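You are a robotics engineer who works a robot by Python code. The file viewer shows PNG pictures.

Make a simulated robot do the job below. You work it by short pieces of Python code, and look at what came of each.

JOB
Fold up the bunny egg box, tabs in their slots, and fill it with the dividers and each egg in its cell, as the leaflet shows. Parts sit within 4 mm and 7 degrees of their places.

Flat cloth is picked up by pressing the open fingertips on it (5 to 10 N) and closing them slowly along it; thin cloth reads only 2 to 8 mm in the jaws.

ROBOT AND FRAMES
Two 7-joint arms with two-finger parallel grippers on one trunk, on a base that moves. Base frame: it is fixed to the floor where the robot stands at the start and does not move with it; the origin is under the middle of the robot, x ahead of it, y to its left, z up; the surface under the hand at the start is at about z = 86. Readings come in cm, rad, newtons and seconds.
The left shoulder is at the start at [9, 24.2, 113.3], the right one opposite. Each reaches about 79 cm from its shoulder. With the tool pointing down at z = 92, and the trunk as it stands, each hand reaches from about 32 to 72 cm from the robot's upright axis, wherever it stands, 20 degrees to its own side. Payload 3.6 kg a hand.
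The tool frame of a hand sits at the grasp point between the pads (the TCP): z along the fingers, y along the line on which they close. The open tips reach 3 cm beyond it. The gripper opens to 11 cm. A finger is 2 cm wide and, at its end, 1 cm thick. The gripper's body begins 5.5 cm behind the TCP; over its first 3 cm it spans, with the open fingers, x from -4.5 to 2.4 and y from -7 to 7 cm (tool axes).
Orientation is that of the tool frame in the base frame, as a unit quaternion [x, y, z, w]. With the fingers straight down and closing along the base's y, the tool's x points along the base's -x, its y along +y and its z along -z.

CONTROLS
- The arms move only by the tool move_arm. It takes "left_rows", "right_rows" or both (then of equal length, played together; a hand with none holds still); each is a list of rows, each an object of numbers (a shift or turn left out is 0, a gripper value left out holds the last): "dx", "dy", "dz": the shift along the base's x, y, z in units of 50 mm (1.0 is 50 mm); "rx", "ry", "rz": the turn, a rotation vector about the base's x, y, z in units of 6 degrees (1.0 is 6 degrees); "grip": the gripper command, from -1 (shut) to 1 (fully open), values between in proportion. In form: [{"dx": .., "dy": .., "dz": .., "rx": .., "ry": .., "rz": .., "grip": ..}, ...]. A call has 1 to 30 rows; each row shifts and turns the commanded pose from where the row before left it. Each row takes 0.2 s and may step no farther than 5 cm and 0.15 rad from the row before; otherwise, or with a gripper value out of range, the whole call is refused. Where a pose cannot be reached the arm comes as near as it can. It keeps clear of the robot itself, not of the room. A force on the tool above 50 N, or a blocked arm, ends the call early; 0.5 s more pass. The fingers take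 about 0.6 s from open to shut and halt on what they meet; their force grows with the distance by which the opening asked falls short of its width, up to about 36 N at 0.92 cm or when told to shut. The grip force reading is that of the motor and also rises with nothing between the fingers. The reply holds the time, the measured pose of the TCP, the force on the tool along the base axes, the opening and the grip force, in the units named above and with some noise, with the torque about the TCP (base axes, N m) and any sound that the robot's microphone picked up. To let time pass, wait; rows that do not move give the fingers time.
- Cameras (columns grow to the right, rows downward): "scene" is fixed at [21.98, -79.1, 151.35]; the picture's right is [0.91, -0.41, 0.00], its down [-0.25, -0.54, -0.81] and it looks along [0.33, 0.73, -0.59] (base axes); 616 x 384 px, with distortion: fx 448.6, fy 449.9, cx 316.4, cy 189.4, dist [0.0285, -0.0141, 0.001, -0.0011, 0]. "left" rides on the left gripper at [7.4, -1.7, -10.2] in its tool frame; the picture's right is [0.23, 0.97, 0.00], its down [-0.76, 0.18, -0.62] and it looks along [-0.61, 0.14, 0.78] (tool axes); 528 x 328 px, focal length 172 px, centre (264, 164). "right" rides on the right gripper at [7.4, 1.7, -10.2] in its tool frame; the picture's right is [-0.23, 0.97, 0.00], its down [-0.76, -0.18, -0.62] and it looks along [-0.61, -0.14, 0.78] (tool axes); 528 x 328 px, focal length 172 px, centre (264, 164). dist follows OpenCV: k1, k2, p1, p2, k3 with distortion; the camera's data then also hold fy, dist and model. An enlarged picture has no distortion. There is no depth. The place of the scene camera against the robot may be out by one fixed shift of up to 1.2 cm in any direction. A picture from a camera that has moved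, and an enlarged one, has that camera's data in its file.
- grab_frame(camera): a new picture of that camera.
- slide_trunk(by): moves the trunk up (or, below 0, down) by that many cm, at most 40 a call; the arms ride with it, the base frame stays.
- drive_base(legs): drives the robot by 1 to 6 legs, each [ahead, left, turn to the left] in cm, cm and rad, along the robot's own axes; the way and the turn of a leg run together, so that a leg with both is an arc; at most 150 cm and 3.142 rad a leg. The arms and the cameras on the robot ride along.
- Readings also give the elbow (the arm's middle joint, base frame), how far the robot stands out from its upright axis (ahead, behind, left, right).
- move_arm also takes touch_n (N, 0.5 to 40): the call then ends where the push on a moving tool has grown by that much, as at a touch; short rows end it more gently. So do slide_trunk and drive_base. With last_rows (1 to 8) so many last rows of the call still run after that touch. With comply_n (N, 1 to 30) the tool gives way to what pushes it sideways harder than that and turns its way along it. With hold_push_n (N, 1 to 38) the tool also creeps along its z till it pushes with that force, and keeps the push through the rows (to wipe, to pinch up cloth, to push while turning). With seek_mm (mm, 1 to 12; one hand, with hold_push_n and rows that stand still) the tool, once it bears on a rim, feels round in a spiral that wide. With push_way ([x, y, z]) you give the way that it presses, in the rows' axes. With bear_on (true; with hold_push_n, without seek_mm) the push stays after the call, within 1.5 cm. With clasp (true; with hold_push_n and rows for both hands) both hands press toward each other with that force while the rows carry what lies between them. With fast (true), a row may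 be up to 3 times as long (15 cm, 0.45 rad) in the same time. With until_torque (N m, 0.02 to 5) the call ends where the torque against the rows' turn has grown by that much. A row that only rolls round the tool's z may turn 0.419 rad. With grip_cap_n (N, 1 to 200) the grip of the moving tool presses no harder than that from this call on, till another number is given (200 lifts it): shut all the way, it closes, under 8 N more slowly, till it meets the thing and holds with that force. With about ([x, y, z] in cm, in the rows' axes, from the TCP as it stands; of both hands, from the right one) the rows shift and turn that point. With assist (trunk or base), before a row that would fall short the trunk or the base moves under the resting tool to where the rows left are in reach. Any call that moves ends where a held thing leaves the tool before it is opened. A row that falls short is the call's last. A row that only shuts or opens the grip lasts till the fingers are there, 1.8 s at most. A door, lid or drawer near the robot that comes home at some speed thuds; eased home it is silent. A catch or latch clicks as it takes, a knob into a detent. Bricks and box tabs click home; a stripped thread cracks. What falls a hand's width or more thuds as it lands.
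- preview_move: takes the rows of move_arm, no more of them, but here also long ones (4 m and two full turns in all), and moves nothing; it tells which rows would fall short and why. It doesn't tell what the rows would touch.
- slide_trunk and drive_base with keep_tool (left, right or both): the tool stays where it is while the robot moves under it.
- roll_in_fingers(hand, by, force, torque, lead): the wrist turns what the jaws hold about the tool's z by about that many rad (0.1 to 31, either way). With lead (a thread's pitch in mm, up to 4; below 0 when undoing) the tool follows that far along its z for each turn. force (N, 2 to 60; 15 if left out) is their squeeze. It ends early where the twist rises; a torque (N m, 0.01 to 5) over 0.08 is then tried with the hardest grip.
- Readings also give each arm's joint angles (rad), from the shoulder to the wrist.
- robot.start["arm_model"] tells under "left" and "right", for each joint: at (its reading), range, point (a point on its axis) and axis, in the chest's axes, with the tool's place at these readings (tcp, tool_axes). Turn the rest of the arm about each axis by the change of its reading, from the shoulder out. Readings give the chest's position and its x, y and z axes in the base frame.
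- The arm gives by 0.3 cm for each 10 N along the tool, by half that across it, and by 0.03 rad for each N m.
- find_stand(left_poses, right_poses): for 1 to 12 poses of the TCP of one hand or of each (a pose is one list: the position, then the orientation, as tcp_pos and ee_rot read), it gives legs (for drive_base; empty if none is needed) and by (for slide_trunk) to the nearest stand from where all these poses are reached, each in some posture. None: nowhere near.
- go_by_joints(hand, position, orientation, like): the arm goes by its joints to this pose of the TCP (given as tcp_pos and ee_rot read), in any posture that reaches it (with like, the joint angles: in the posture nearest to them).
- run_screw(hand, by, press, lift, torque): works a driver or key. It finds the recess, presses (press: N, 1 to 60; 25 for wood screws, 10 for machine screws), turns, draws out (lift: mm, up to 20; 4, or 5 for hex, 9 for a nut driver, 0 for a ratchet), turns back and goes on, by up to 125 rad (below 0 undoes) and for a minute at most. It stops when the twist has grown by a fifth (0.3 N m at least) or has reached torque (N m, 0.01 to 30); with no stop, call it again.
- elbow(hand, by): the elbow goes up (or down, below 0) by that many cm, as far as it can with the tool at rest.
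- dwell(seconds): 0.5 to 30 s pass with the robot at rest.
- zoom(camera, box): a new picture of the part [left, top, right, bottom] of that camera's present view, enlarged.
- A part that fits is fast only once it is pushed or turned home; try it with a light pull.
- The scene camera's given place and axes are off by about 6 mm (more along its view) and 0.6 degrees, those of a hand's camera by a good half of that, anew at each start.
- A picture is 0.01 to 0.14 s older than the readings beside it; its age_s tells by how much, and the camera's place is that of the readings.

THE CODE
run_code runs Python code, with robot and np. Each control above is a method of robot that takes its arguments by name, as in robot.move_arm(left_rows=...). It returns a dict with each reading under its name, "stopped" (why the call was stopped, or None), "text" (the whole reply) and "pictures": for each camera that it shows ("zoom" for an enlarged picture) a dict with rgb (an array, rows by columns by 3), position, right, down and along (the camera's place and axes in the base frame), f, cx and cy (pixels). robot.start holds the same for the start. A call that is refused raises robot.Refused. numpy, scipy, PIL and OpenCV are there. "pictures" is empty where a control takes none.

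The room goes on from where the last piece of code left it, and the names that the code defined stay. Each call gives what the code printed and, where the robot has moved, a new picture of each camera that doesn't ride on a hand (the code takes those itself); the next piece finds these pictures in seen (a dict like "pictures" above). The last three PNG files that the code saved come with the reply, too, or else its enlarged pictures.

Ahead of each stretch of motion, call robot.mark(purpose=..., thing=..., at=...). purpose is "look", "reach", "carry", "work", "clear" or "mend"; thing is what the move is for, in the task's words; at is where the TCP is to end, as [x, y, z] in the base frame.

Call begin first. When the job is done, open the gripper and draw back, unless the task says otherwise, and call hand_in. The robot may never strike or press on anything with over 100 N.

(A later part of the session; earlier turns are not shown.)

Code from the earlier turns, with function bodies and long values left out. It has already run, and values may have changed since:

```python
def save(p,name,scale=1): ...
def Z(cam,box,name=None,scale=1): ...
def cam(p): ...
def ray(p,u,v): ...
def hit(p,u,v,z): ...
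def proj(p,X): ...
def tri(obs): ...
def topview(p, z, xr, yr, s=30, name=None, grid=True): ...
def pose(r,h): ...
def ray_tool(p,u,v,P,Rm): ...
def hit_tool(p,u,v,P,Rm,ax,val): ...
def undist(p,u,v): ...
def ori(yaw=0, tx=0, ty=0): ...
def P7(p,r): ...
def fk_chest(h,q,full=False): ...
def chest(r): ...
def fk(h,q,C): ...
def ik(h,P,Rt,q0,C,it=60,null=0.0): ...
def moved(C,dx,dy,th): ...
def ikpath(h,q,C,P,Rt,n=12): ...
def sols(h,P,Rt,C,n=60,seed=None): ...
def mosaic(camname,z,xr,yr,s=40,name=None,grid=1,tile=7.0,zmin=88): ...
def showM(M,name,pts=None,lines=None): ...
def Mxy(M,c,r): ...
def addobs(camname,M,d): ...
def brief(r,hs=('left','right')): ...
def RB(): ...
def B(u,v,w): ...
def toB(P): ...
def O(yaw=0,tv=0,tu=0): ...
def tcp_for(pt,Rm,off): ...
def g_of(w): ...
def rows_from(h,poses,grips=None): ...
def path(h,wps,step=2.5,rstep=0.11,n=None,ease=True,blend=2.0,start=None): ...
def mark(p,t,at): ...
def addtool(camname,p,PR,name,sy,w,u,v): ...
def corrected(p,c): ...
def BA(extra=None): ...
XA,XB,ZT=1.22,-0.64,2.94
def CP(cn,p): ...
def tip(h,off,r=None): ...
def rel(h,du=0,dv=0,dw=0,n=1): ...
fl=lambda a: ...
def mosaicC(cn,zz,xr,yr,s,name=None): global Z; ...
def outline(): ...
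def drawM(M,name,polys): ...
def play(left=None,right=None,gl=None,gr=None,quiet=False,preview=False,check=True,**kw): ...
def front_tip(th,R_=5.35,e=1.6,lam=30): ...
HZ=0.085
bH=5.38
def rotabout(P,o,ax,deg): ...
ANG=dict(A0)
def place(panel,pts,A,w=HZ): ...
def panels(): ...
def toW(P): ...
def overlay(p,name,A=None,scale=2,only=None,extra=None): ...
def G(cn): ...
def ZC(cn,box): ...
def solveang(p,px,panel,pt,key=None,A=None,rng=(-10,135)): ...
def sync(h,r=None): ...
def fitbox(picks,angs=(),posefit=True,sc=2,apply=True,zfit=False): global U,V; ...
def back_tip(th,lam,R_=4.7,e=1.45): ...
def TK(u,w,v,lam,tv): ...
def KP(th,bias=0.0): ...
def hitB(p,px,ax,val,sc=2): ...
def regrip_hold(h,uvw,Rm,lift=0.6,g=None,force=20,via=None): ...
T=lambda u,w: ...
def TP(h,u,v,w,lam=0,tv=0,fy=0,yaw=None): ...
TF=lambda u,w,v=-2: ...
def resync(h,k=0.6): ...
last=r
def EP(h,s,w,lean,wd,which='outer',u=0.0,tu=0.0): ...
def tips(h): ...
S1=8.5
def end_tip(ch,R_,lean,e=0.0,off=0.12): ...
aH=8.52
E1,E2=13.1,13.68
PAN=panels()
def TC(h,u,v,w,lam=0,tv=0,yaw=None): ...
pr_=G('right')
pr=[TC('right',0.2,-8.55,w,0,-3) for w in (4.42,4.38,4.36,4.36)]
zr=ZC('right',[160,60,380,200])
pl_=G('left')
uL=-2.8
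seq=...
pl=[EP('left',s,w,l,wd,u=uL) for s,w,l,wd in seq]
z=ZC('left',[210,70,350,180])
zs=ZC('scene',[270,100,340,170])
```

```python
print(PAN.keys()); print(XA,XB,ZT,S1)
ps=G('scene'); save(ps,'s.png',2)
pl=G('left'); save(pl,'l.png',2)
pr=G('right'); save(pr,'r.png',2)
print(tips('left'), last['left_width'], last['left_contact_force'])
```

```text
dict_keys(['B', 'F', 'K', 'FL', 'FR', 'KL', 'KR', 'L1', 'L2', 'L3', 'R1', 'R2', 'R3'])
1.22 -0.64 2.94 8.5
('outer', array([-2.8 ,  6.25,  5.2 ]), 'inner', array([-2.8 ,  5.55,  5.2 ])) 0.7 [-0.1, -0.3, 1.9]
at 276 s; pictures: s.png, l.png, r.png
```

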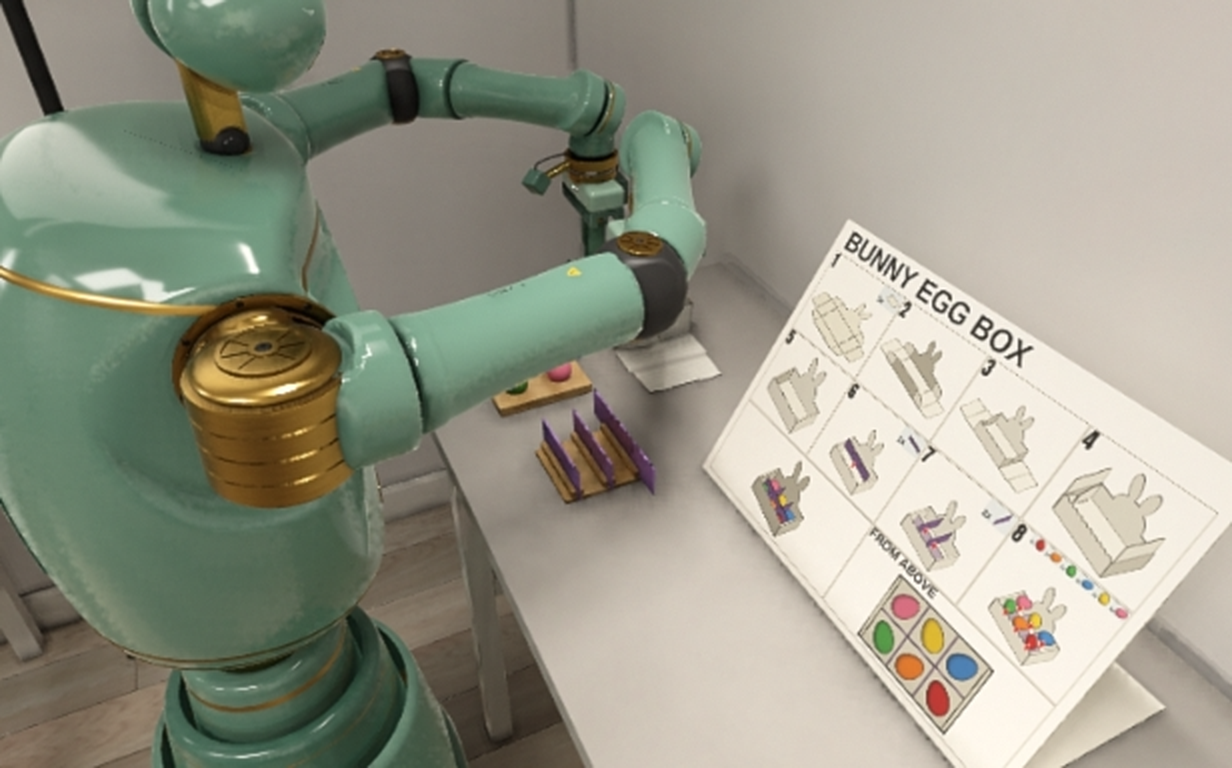

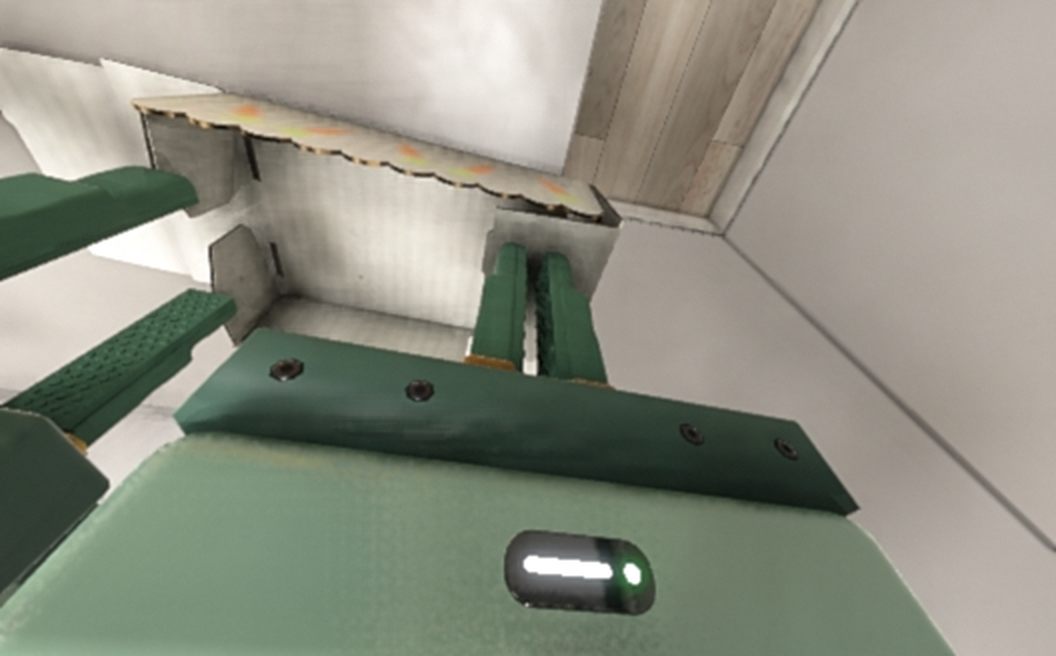

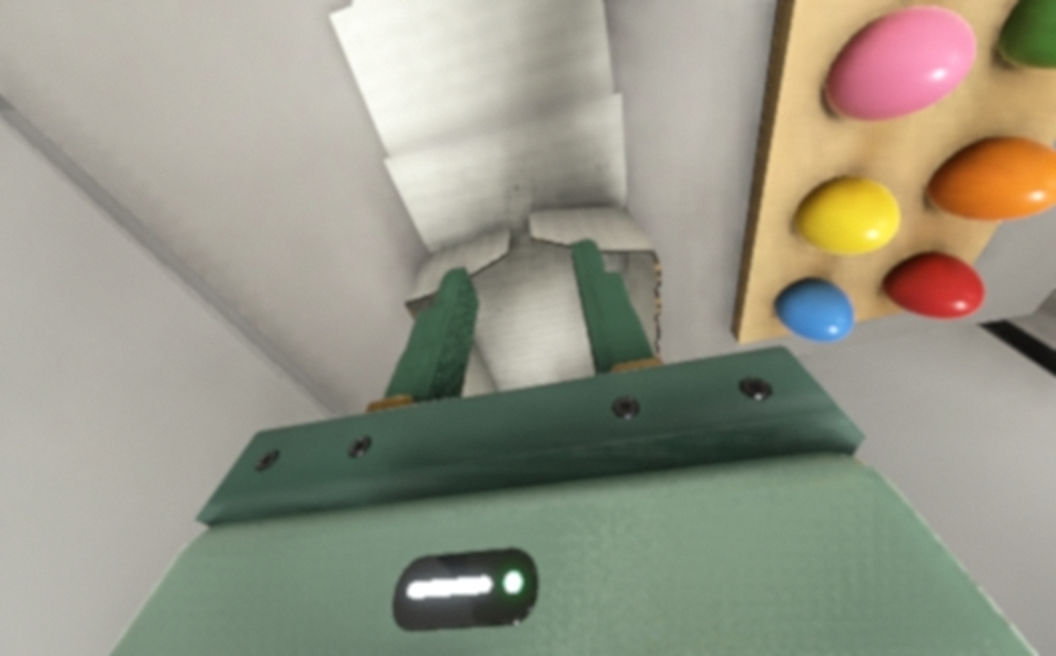

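```python
pz=ZC('left',[215,75,335,150]); save(pz,'lz.png',2)
A=dict(ANG); A.update(L1=86,L2=45,L3=48)
overlay(pz,'lzo.png',A=A,only=['L1','L2','L3','F','FL'])
print(PAN['L1'],PAN['L2'],PAN['L3'],PAN['FL'],HZ,aH,E1,E2,bH)
```

```text
[(-5.42, 8.52), (-5.42, 13.1), (5.42, 13.1), (5.42, 8.52)] [(-5.1, 13.1), (-5.08, 13.68), (5.08, 13.68), (5.1, 13.1)] [(-5.08, 13.68), (-4.87, 18.21), (4.87, 18.21), (5.08, 13.68)] [(-5.55, 8.2), (-9.92, 8.2), (-9.9, 10.7), (-8.37, 13.15), (-5.85, 13.15), (-5.55, 12.8)] 0.085 8.52 13.1 13.68 5.38
at 276 s; pictures: lz.png, lzo.png
```

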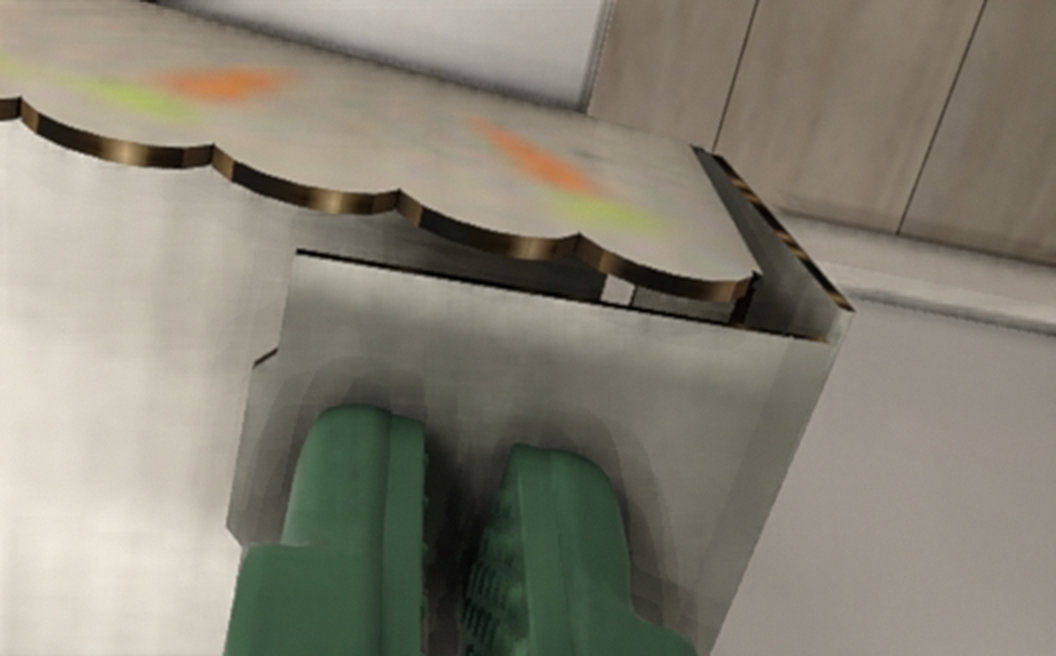

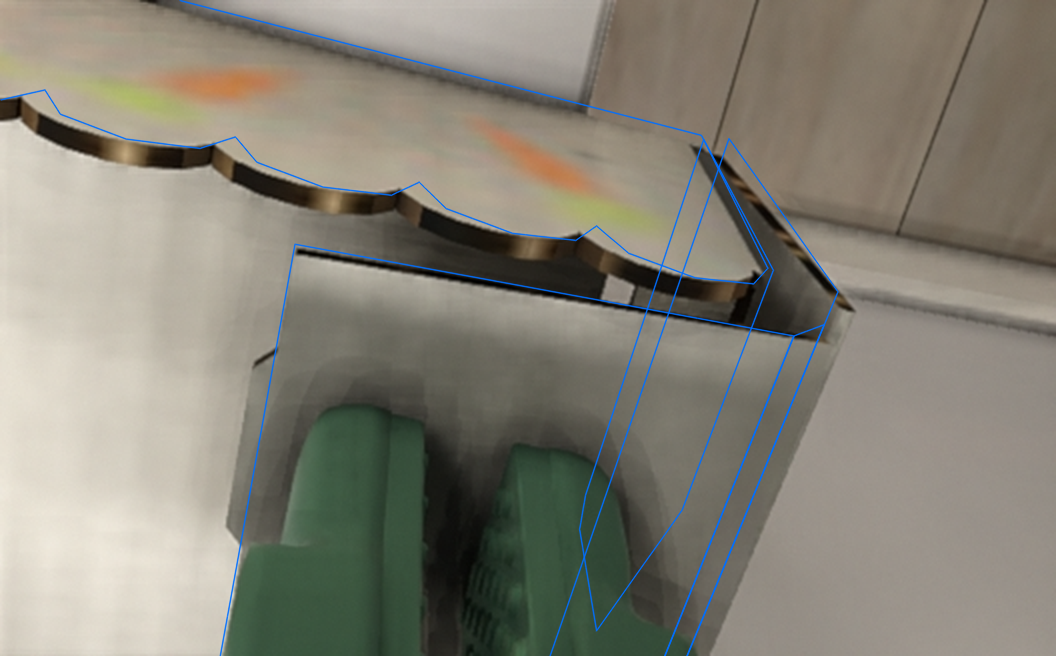

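```python
resync('left',1.0)
wp=[(5.55,5.18,-4,0.7),(5.55,5.18,-7,0.7)]
for wd in np.linspace(1.15,4.1,8): wp.append((5.55,5.15,-7,wd))
wp+=[(5.55,5.1,-3,4.1),(5.57,4.98,2,4.1),(5.58,4.85,7,4.1),(5.6,4.7,11,4.1),(5.6,4.5,14,4.1),(5.6,4.25,15,4.1),(5.62,4.0,15,4.1)]
ps=[EP('left',s,w,l,wd,'inner',uL) for s,w,l,wd in wp]
gs=[g_of(x[3]) for x in wp]; gs[0]=gs[1]=None
mark('work','left end inner flap (roll it over)',ps[-1][0])
r=play(left=ps,gl=gs); print(tips('left'))
pz=ZC('left',[215,75,335,150]); save(pz,'lz.png',2)
save(G('left'),'l.png',2)
```

```text
t=279.7 stopped=None
 left: p=[63.14, 26.67, 92.29] q=[0.011, 0.991, -0.135, -0.002] F=[-0.1, 0.9, 3.6] M=[-0.08, -0.01, 0.01] w=4.16 gf=0.6
 right: p=[65.43, 9.87, 93.59] q=[-0.699, 0.714, 0.017, 0.02] F=[0.0, -1.0, 7.1] M=[-0.01, 0.01, 0.04] w=4.39 gf=0.1 
 left joints allow a turn about the tool's z of: [4.887, -1.92]
('outer', array([-2.89,  9.55,  2.93]), 'inner', array([-2.89,  5.54,  4.04]))
at 280 s; pictures: scene, lz.png, l.png
```

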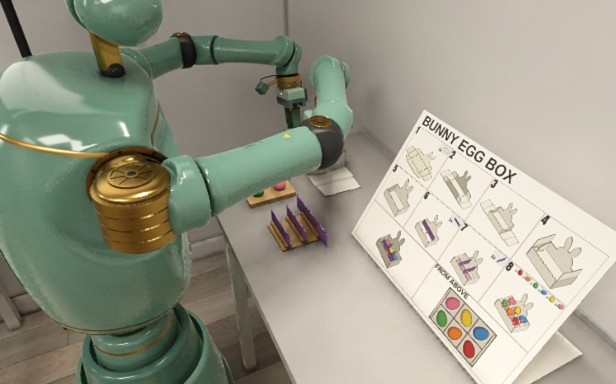

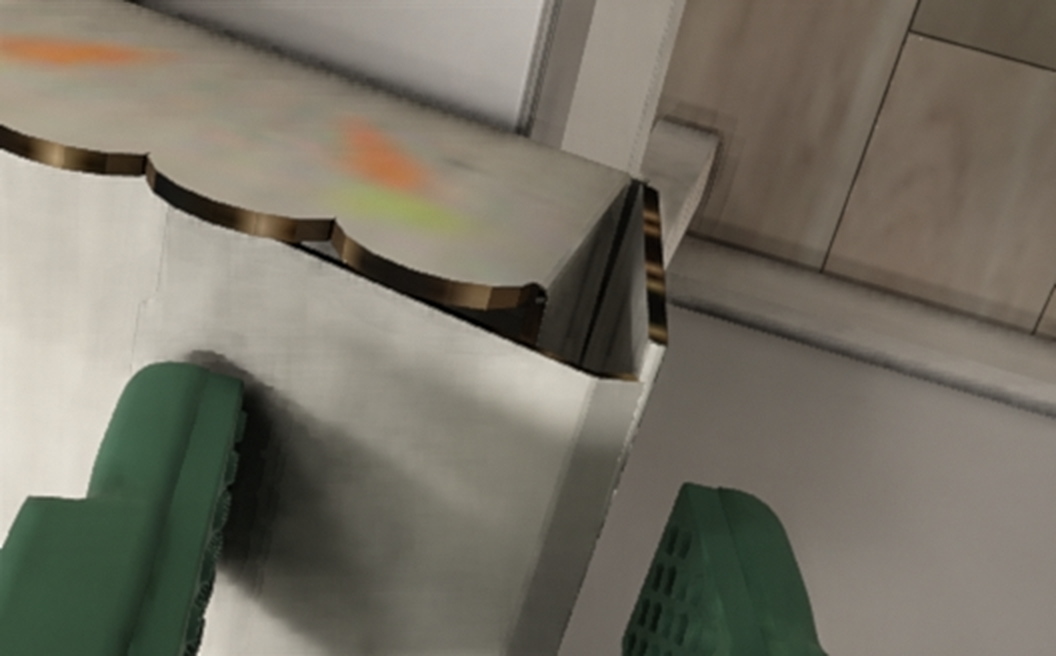

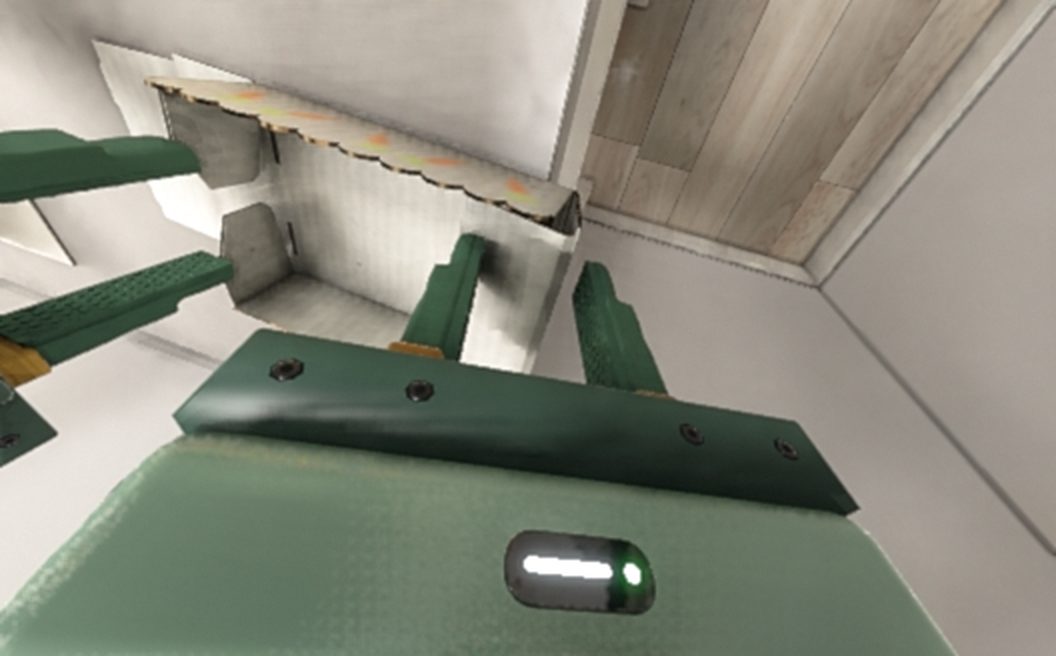

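```python
print('H2 corner',hitB(pz,(660,343),0,-5.42).round(2),'H1',hitB(pz,(648,187),0,-5.42).round(2),'H3',hitB(pz,(597,378),0,-5.08).round(2),'H2b',hitB(pz,(640,380),0,-5.1).round(2))
print('front wall top corner',hitB(pz,(545,290),1,8.2).round(2), hitB(pz,(545,290),0,-5.4).round(2))
A=dict(ANG); A.update(L1=82,L2=60,L3=60)
overlay(pz,'lzo.png',A=A,only=['L1','L2','L3','F','FL'])
```

```text
H2 corner [-5.42  9.05  4.6 ] H1 [-5.42  8.27  0.35] H3 [-5.08  8.67  4.89] H2b [-5.1   9.    4.67]
front wall top corner [-6.04  8.2   6.12] [-5.4   7.99  4.26]
at 280 s; pictures: lzo.png
```

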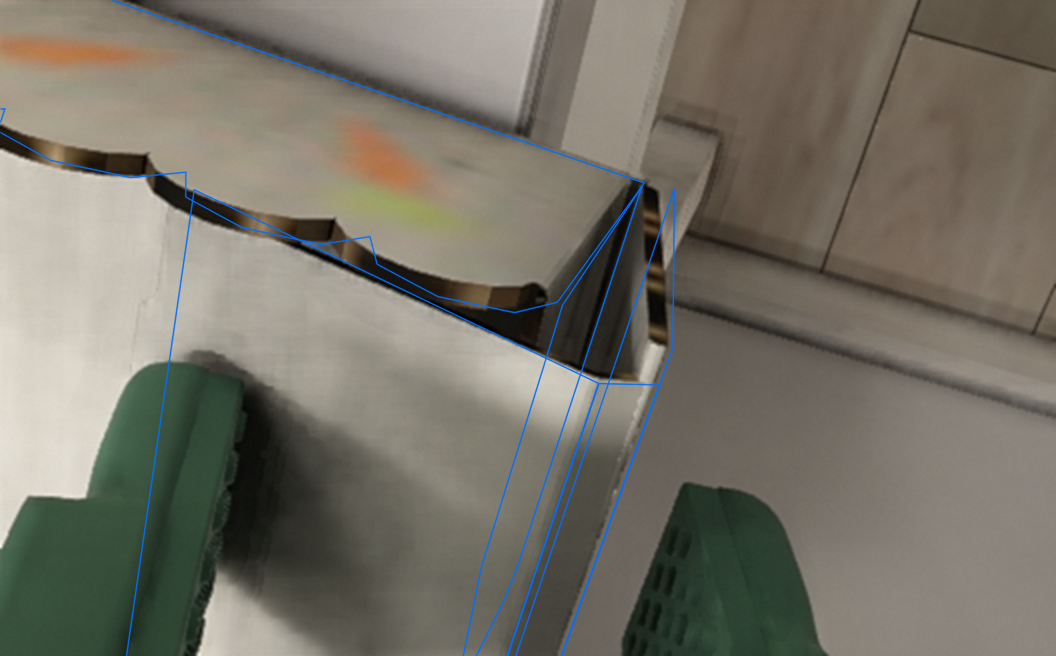

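```python
wd=last['left_width']
for sg,px in ((1,(687,485)),(-1,(243,380))):
    X=tip('left',[1.05,sg*wd/2,ZT]); print(X.round(2),hitB(pz,px,0,X[0]).round(2), (proj(pz,B(*X)[None])[0]*2).round())
pr=ZC('right',[170,85,350,200]); save(pr,'rz.png',2)
```

```text
[-3.65  9.55  2.93] [-3.65  9.71  3.02] [672. 475.]
[-3.65  5.54  4.04] [-3.65  5.54  4.12] [246. 377.]
at 280 s; pictures: rz.png
```

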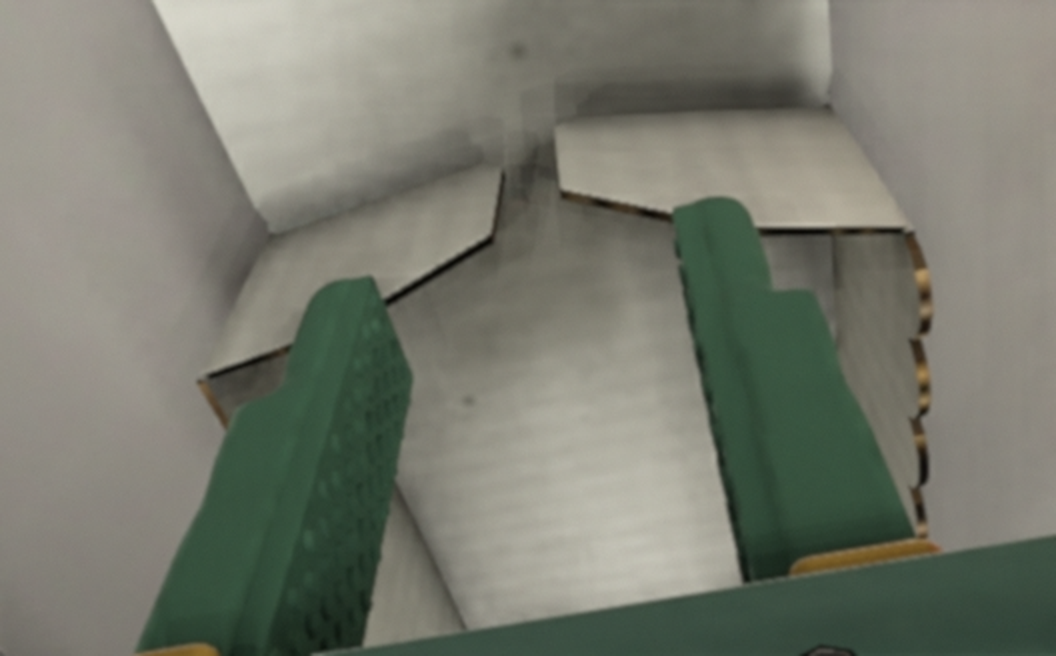

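```python
resync('left',0.7)
wp=[(5.5,4.02,15,3.72),(5.42,4.0,15,3.3),(5.4,3.95,15,3.3),(5.42,3.75,15,3.3),(5.47,3.5,15,3.3),(5.6,3.25,14,2.95),(5.72,2.98,13,2.95),(5.96,2.68,12,2.6),(6.27,2.4,10,2.25),(6.6,2.15,8,1.9)]
ps=[EP('left',s,w,l,wd,'inner',uL) for s,w,l,wd in wp]
gs=[g_of(x[3]) for x in wp]
mark('work','left end inner flap (roll it over)',ps[-1][0])
r=play(left=ps,gl=gs,grip_cap_n=15); print(tips('left'))
pz=ZC('left',[215,75,335,150]); save(pz,'lz.png',2)
save(G('left'),'l.png',2)
```

```text
t=282.1 stopped=None
 left: p=[63.21, 26.27, 90.79] q=[0.01, 0.998, -0.069, 0.0] F=[0.1, -1.5, -0.2] M=[-0.05, 0.03, -0.01] w=1.92 gf=1.0
 right: p=[65.43, 9.86, 93.59] q=[-0.699, 0.714, 0.017, 0.02] F=[0.6, -0.1, 7.1] M=[0.01, -0.02, -0.03] w=4.39 gf=0.1 
 left joints allow a turn about the tool's z of: [4.887, -1.745]
('outer', array([-2.81,  8.48,  1.78]), 'inner', array([-2.8 ,  6.58,  2.04]))
at 282 s; pictures: scene, lz.png, l.png
```

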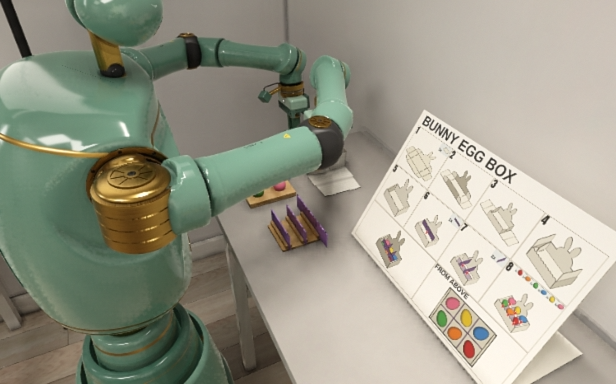

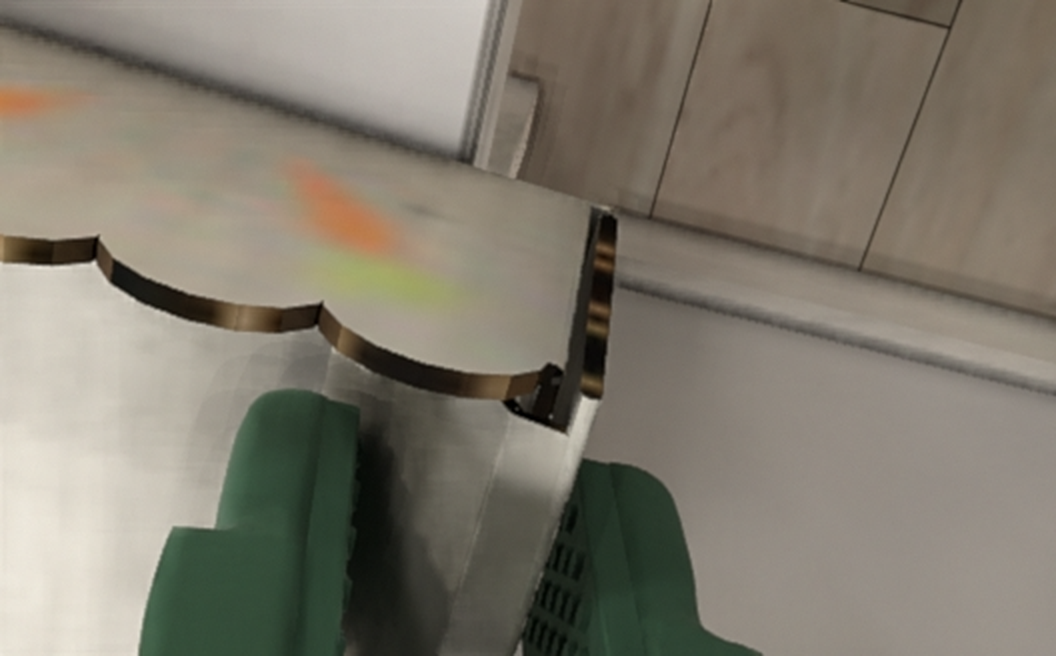

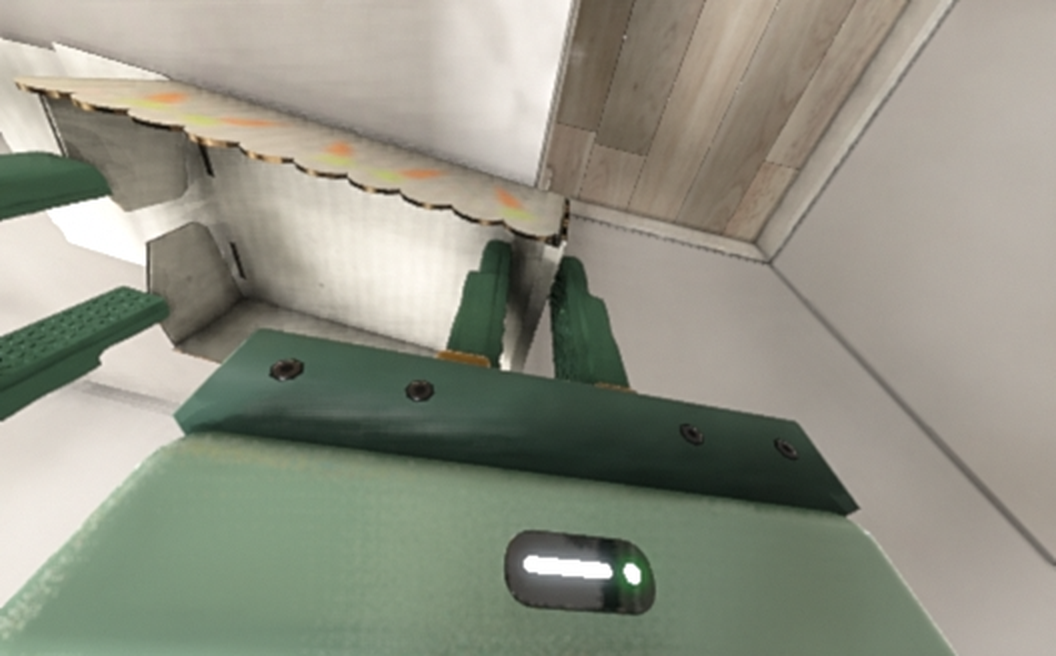

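```python
print('H2 corner',hitB(pz,(592,395),0,-5.42).round(2),'H1',hitB(pz,(605,214),0,-5.42).round(2))
resync('left',0.5)
wp=[(6.88,2.0,6,1.58),(7.2,1.9,3,1.25),(7.5,1.85,1,0.92),(7.55,1.85,0,0.92)]
ps=[EP('left',s,w,l,wd,'inner',uL) for s,w,l,wd in wp]
gs=[g_of(x[3]) for x in wp]
ps+= [ps[-1]]*3; gs+=[-1]*3
mark('work','left end inner flap (tabs into their slots)',ps[-1][0])
r=play(left=ps,gl=gs,grip_cap_n=15); print(tips('left')); print(r['text'][-600:])
pz=ZC('left',[215,75,335,150]); save(pz,'lz.png',2)
save(G('left'),'l.png',2)
```

```text
H2 corner [-5.42  8.29  4.96] H1 [-5.42  8.18  0.69]
t=284.0 stopped=None
 left: p=[63.21, 26.26, 90.86] q=[0.009, 1.0, -0.005, 0.0] F=[-0.1, -5.2, 4.2] M=[-0.43, -0.04, 0.04] w=1.53 gf=13.5
 right: p=[65.41, 9.9, 93.55] q=[-0.699, 0.714, 0.017, 0.021] F=[-0.8, 0.0, 7.7] M=[0.03, -0.01, 0.04] w=4.39 gf=0.0 
 left joints allow a turn about the tool's z of: [4.887, -1.571]
('outer', array([-2.81,  8.66,  1.94]), 'inner', array([-2.8 ,  7.13,  1.96]))
0.699, 0.714, 0.017, 0.021]
right_contact_force: [-0.8, 0.0, 7.7]
right_mean force: [-0.6, 0.62, 7.4]
right_moment: [0.03, -0.01, 0.04]
right_width: 4.39
right_finger_force: 0.0
right_joint angles: [1.712, -0.162, -1.504, 0.99, 2.103, -1.885, 0.201]
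right_elbow: [50.99, -16.29, 111.72]
left joints allow a turn about the tool's z of: [4.887, -1.571]
trunk travel left (down, up): [-25.0, 51.3]
robot x, y, heading: [11.53, -0.39, 0.002]
stands out: [59.5, 27.5, 53.3, 30.4]
chest position: [18.67, -0.02, 113.64]
chest axes: [[0.9807, 0.0001, -0.1957], [0.0, 1.0, 0.0004], [0.1957, -0.0004, 0.9807]]
at 284 s; pictures: scene, lz.png, l.png
```

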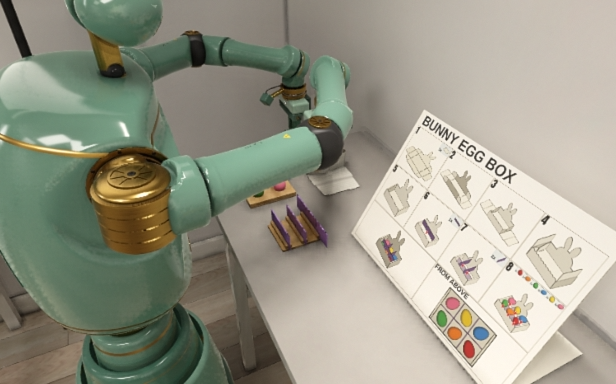

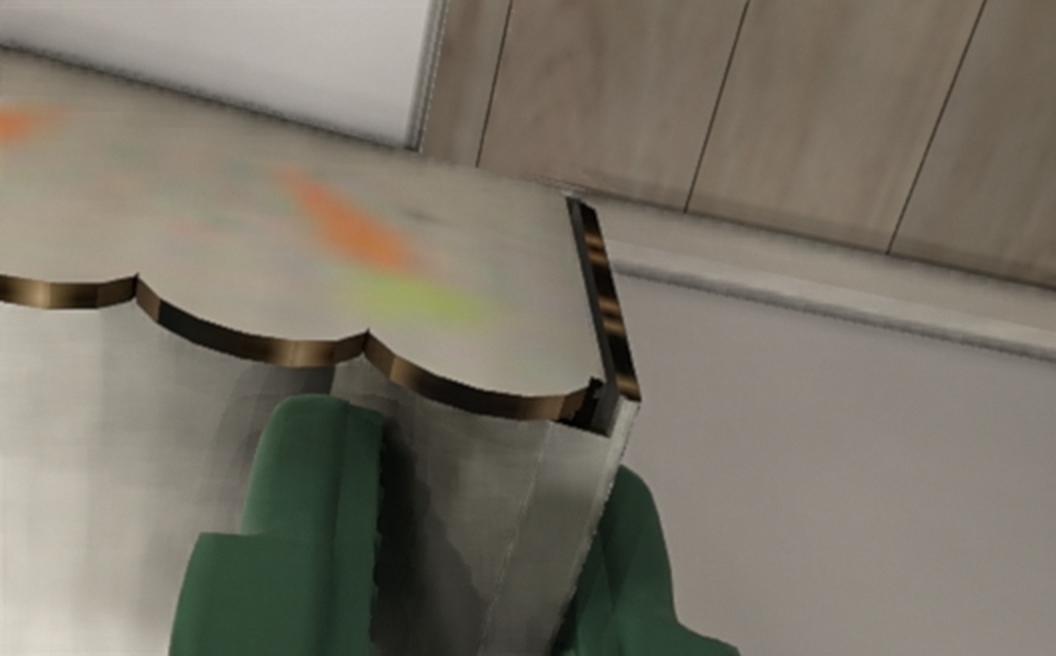

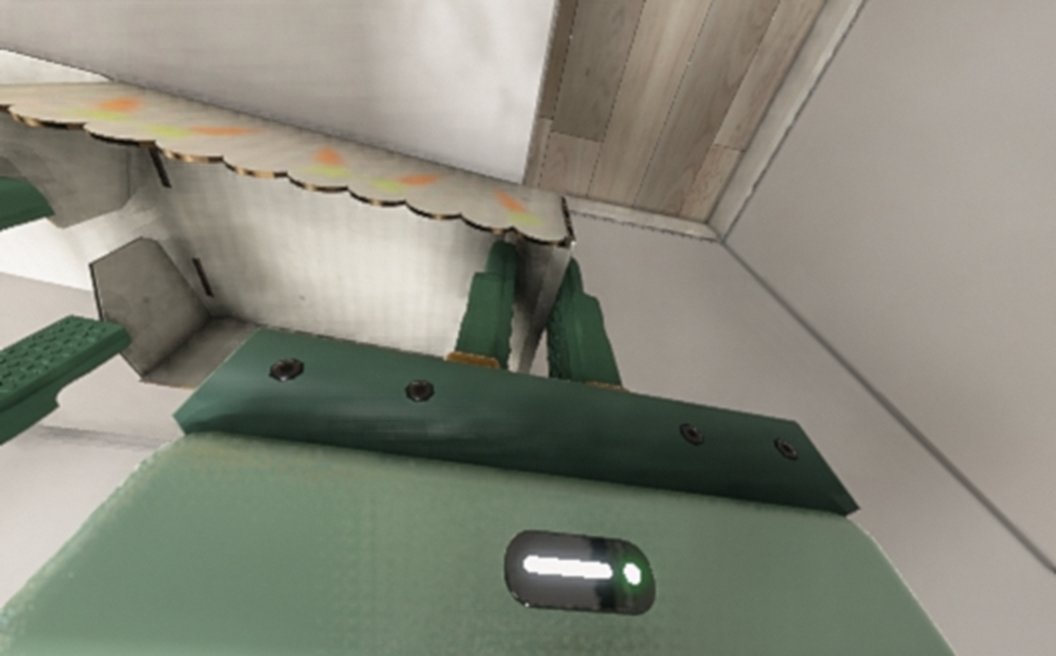

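```python
print('H2 corner',hitB(pz,(628,398),0,-5.42).round(2),'H1',hitB(pz,(585,203),0,-5.42).round(2))
print('edge',hitB(pz,(333,370),2,0.17).round(2),hitB(pz,(329,394),2,0.17).round(2))
print('H3',hitB(pz,(552,420),0,-5.08).round(2),'H2b',hitB(pz,(610,436),0,-5.1).round(2))
p2=ZC('left',[235,105,300,190]); save(p2,'lz2.png',2)
pr=ZC('right',[170,85,350,200]); save(pr,'rz.png',2)
sz=ZC('scene',[270,90,370,200]); save(sz,'sz.png',2)
```

```text
H2 corner [-5.42  8.42  4.93] H1 [-5.42  8.41  0.58]
edge [-3.04  6.45  0.17] [-2.77  6.46  0.17]
H3 [-5.08  7.96  4.82] H2b [-5.1   8.39  4.91]
at 284 s; pictures: lz2.png, rz.png, sz.png
```

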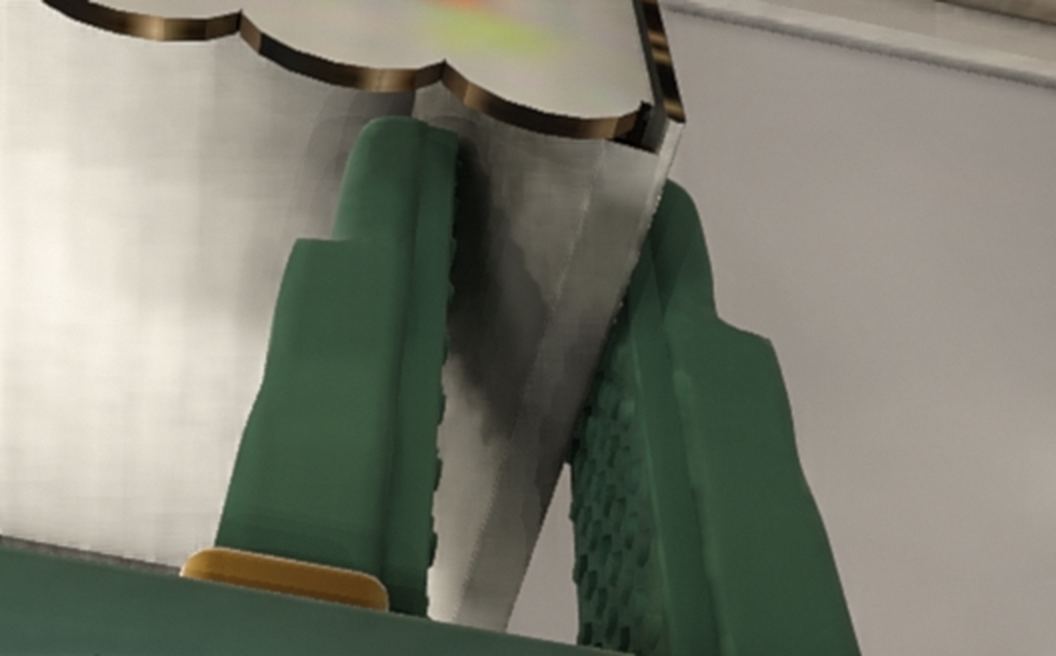

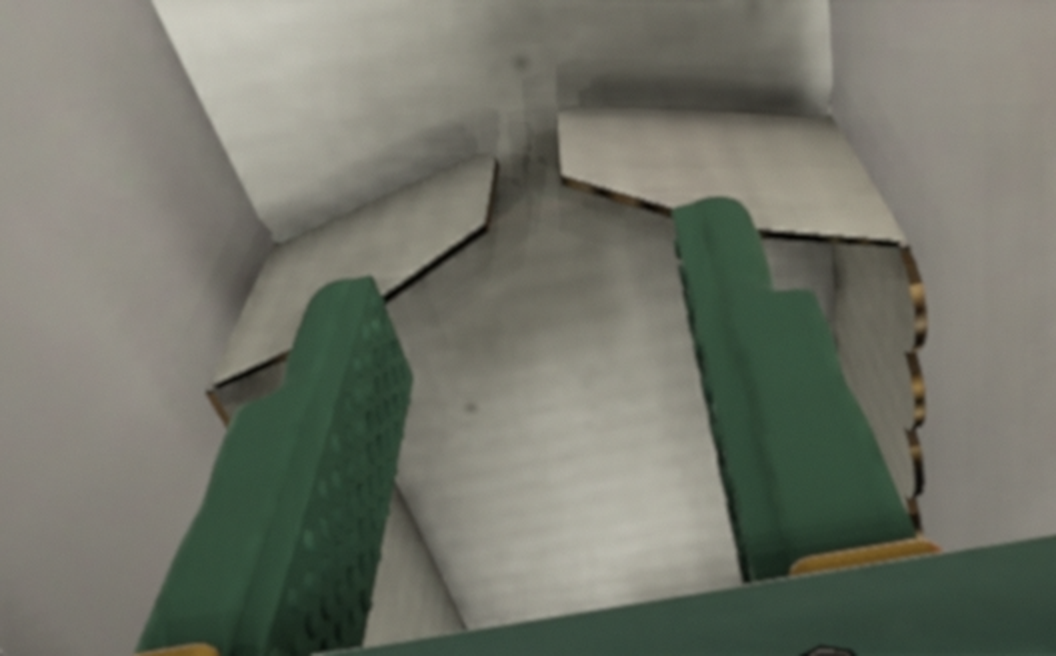

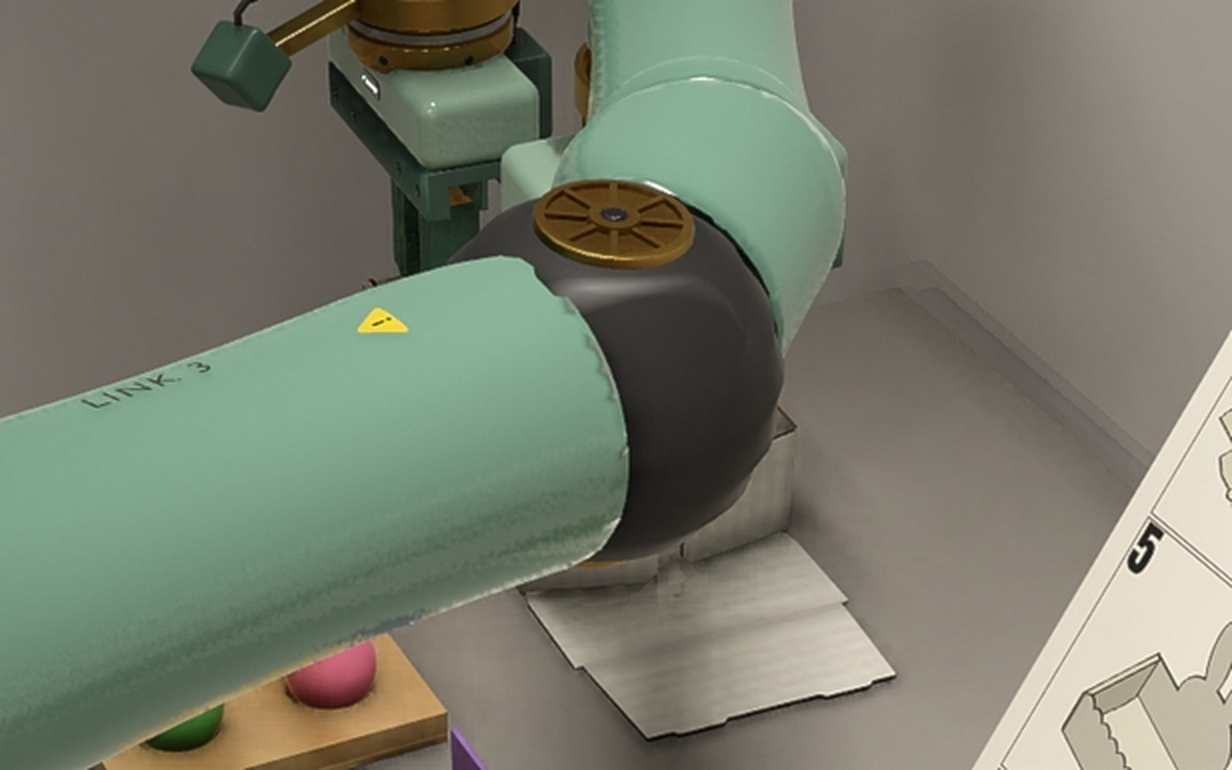

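```python
resync('left',0.6)
wp=[(8.66,2.0,2,1.5),(8.63,2.05,4,1.35),(8.6,2.08,5,1.2),(8.6,2.08,5,1.1),(8.6,2.08,5,1.1)]
ps=[EP('left',s,w,l,wd,'outer',uL) for s,w,l,wd in wp]
mark('work','left end inner flap (tabs into their slots)',ps[-1][0])
r=play(left=ps,gl=-1,grip_cap_n=22); print(tips('left'))
pz=ZC('left',[215,75,335,150]); save(pz,'lz.png',2)
```

```text
t=285.1 stopped=None
 left: p=[63.24, 26.86, 90.87] q=[0.01, 0.999, -0.033, -0.002] F=[-0.6, 0.2, 0.7] M=[0.25, 0.0, 0.0] w=0.78 gf=19.7
 right: p=[65.42, 9.91, 93.55] q=[-0.699, 0.714, 0.017, 0.021] F=[-1.4, -0.5, 6.9] M=[-0.01, -0.04, 0.0] w=4.39 gf=0.0 
 left joints allow a turn about the tool's z of: [4.887, -1.745]
('outer', array([-2.8 ,  8.72,  1.94]), 'inner', array([-2.8 ,  7.94,  1.99]))
at 285 s; pictures: scene, lz.png
```

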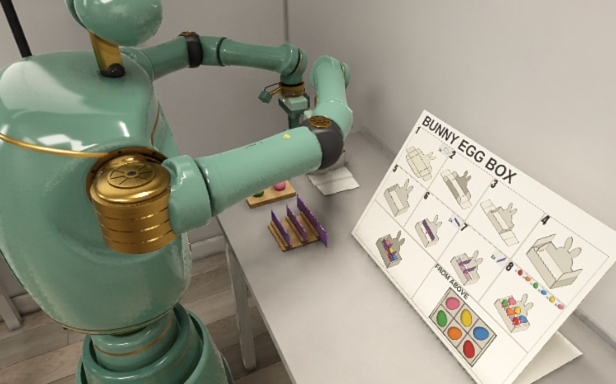

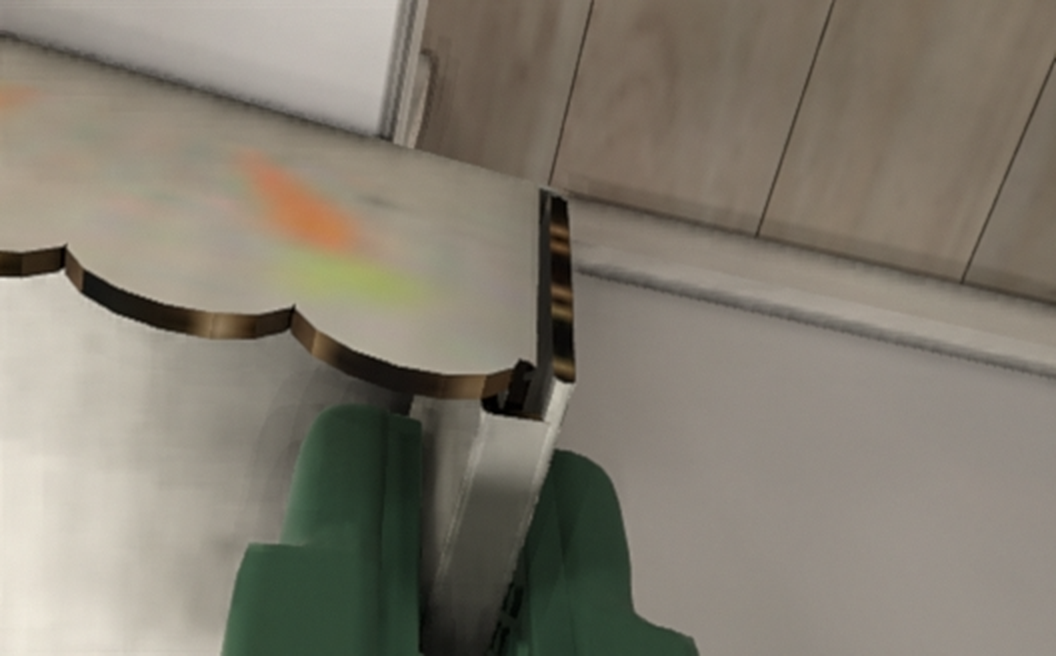

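```python
print(r['text'][:200])
print('H2 corner',hitB(pz,(564,378),0,-5.42).round(2),'H1',hitB(pz,(558,198),0,-5.42).round(2))
print('edge',hitB(pz,(413,398),2,0.17).round(2),hitB(pz,(411,412),2,0.17).round(2))
print('H3',hitB(pz,(484,410),0,-5.08).round(2),'H2b',hitB(pz,(545,420),0,-5.1).round(2))
resync('left',0.7)
wp=[(8.72,1.92,2.5,0.76),(8.72,1.9,1,0.72),(8.72,1.88,-0.5,0.68),(8.72,1.88,-0.5,0.68)]
ps=[EP('left',s,w,l,wd,'outer',uL) for s,w,l,wd in wp]
mark('work','left end inner flap (tabs into their slots)',ps[-1][0])
r=play(left=ps,gl=-1,grip_cap_n=25); print(tips('left'))
pz=ZC('left',[215,75,335,150]); save(pz,'lz.png',2)
```

```text
clock: 285.1
left_tcp_pos: [63.24, 26.86, 90.87]
left_ee_rot: [0.01, 0.999, -0.033, -0.002]
left_contact_force: [-0.6, 0.2, 0.7]
left_moment: [0.25, 0.0, 0.0]
left_width: 0.78
left_finger_force: 19.7

H2 corner [-5.42  8.65  4.68] H1 [-5.42  8.6   0.36]
edge [-2.99  7.73  0.17] [-2.83  7.75  0.17]
H3 [-5.08  8.14  4.81] H2b [-5.1   8.6   4.75]
t=286.3 stopped=None
 left: p=[63.29, 26.61, 90.8] q=[0.013, 1.0, 0.002, 0.0] F=[-1.1, 0.4, 3.1] M=[0.01, 0.19, 0.01] w=0.59 gf=21.0
 right: p=[65.42, 9.9, 93.55] q=[-0.699, 0.714, 0.017, 0.021] F=[-0.7, -0.3, 8.4] M=[-0.03, -0.02, 0.0] w=4.39 gf=0.1 
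 left joints allow a turn about the tool's z of: [4.887, -1.745]
('outer', array([-2.74,  8.58,  1.89]), 'inner', array([-2.74,  7.99,  1.89]))
at 286 s; pictures: scene, lz.png
```

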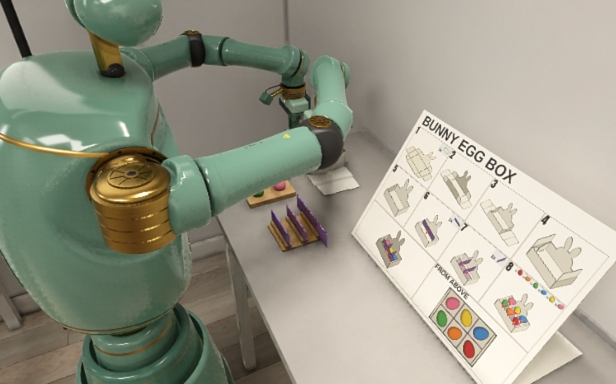

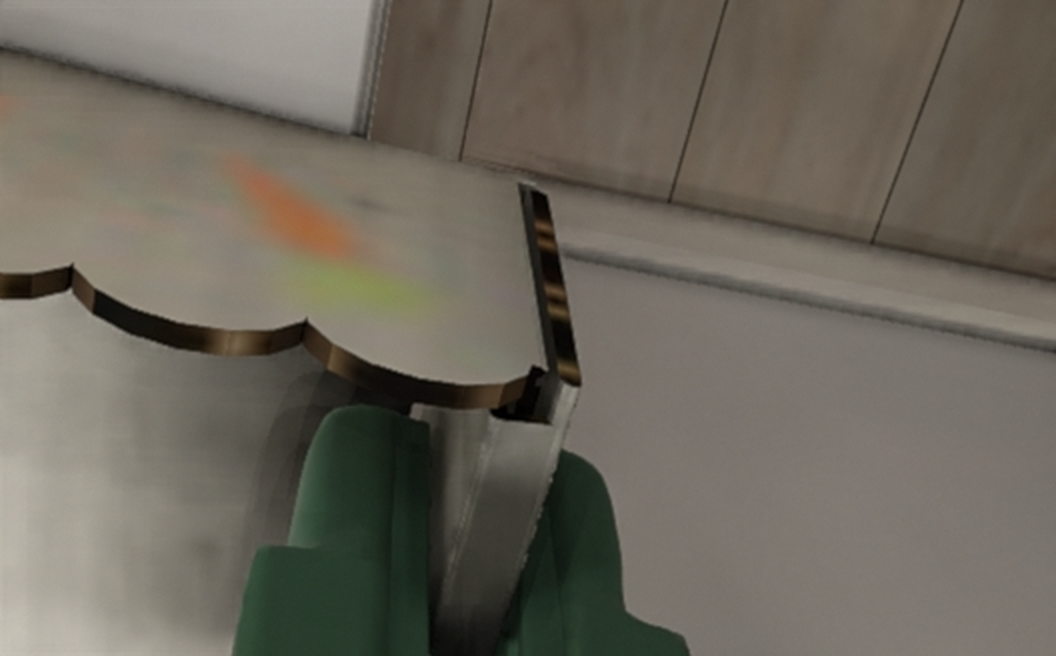

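```python
print(r['text']); print(r.keys())
print('H2 corner',hitB(pz,(570,382),0,-5.42).round(2),'H1',hitB(pz,(537,190),0,-5.42).round(2))
print('edge',hitB(pz,(413,404),2,0.17).round(2))
print('H3',hitB(pz,(493,417),0,-5.08).round(2),'H2b',hitB(pz,(551,422),0,-5.1).round(2))
p2=ZC('left',[235,105,300,190]); save(p2,'lz2.png',2)
save(G('left'),'l.png',2)
```

```text
clock: 286.3
left_tcp_pos: [63.29, 26.61, 90.8]
left_ee_rot: [0.013, 1.0, 0.002, 0.0]
left_contact_force: [-1.1, 0.4, 3.1]
left_moment: [0.01, 0.19, 0.01]
left_width: 0.59
left_finger_force: 21.0
left_joint angles: [1.609, 0.89, -1.466, 1.756, 2.084, -1.913, 1.452]
left_elbow: [42.22, 46.65, 110.05]
right_tcp_pos: [65.42, 9.9, 93.55]
right_ee_rot: [-0.699, 0.714, 0.017, 0.021]
right_contact_force: [-0.7, -0.3, 8.4]
right_moment: [-0.03, -0.02, 0.0]
right_width: 4.39
right_finger_force: 0.1
right_joint angles: [1.712, -0.162, -1.504, 0.99, 2.103, -1.887, 0.202]
right_elbow: [50.99, -16.29, 111.72]
left joints allow a turn about the tool's z of: [4.887, -1.745]
trunk travel left (down, up): [-25.0, 51.3]
robot x, y, heading: [11.53, -0.39, 0.002]
stands out: [59.5, 27.5, 53.4, 30.3]
chest position: [18.67, 0.02, 113.64]
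chest axes: [[0.9807, 0.0, -0.1957], [0.0, 1.0, 0.0001], [0.1957, -0.0001, 0.9807]]
dict_keys(['stopped', 'text', 'clock', 'left_tcp_pos', 'left_ee_rot', 'left_contact_force', 'left_moment', 'left_width', 'left_finger_force', 'left_joint angles', 'left_elbow', 'right_tcp_pos', 'right_ee_rot', 'right_contact_force', 'right_moment', 'right_width', 'right_finger_force', 'right_joint angles', 'right_elbow', "left joints allow a turn about the tool's z of", 'trunk travel left (down, up)', 'robot x, y, heading', 'stands out', 'chest position', 'chest axes', 'pictures'])
H2 corner [-5.42  8.52  5.19] H1 [-5.42  8.51  0.96]
edge [-2.74  7.96  0.17]
H3 [-5.08  8.05  5.29] H2b [-5.1   8.47  5.2 ]
at 286 s; pictures: lz2.png, l.png
```

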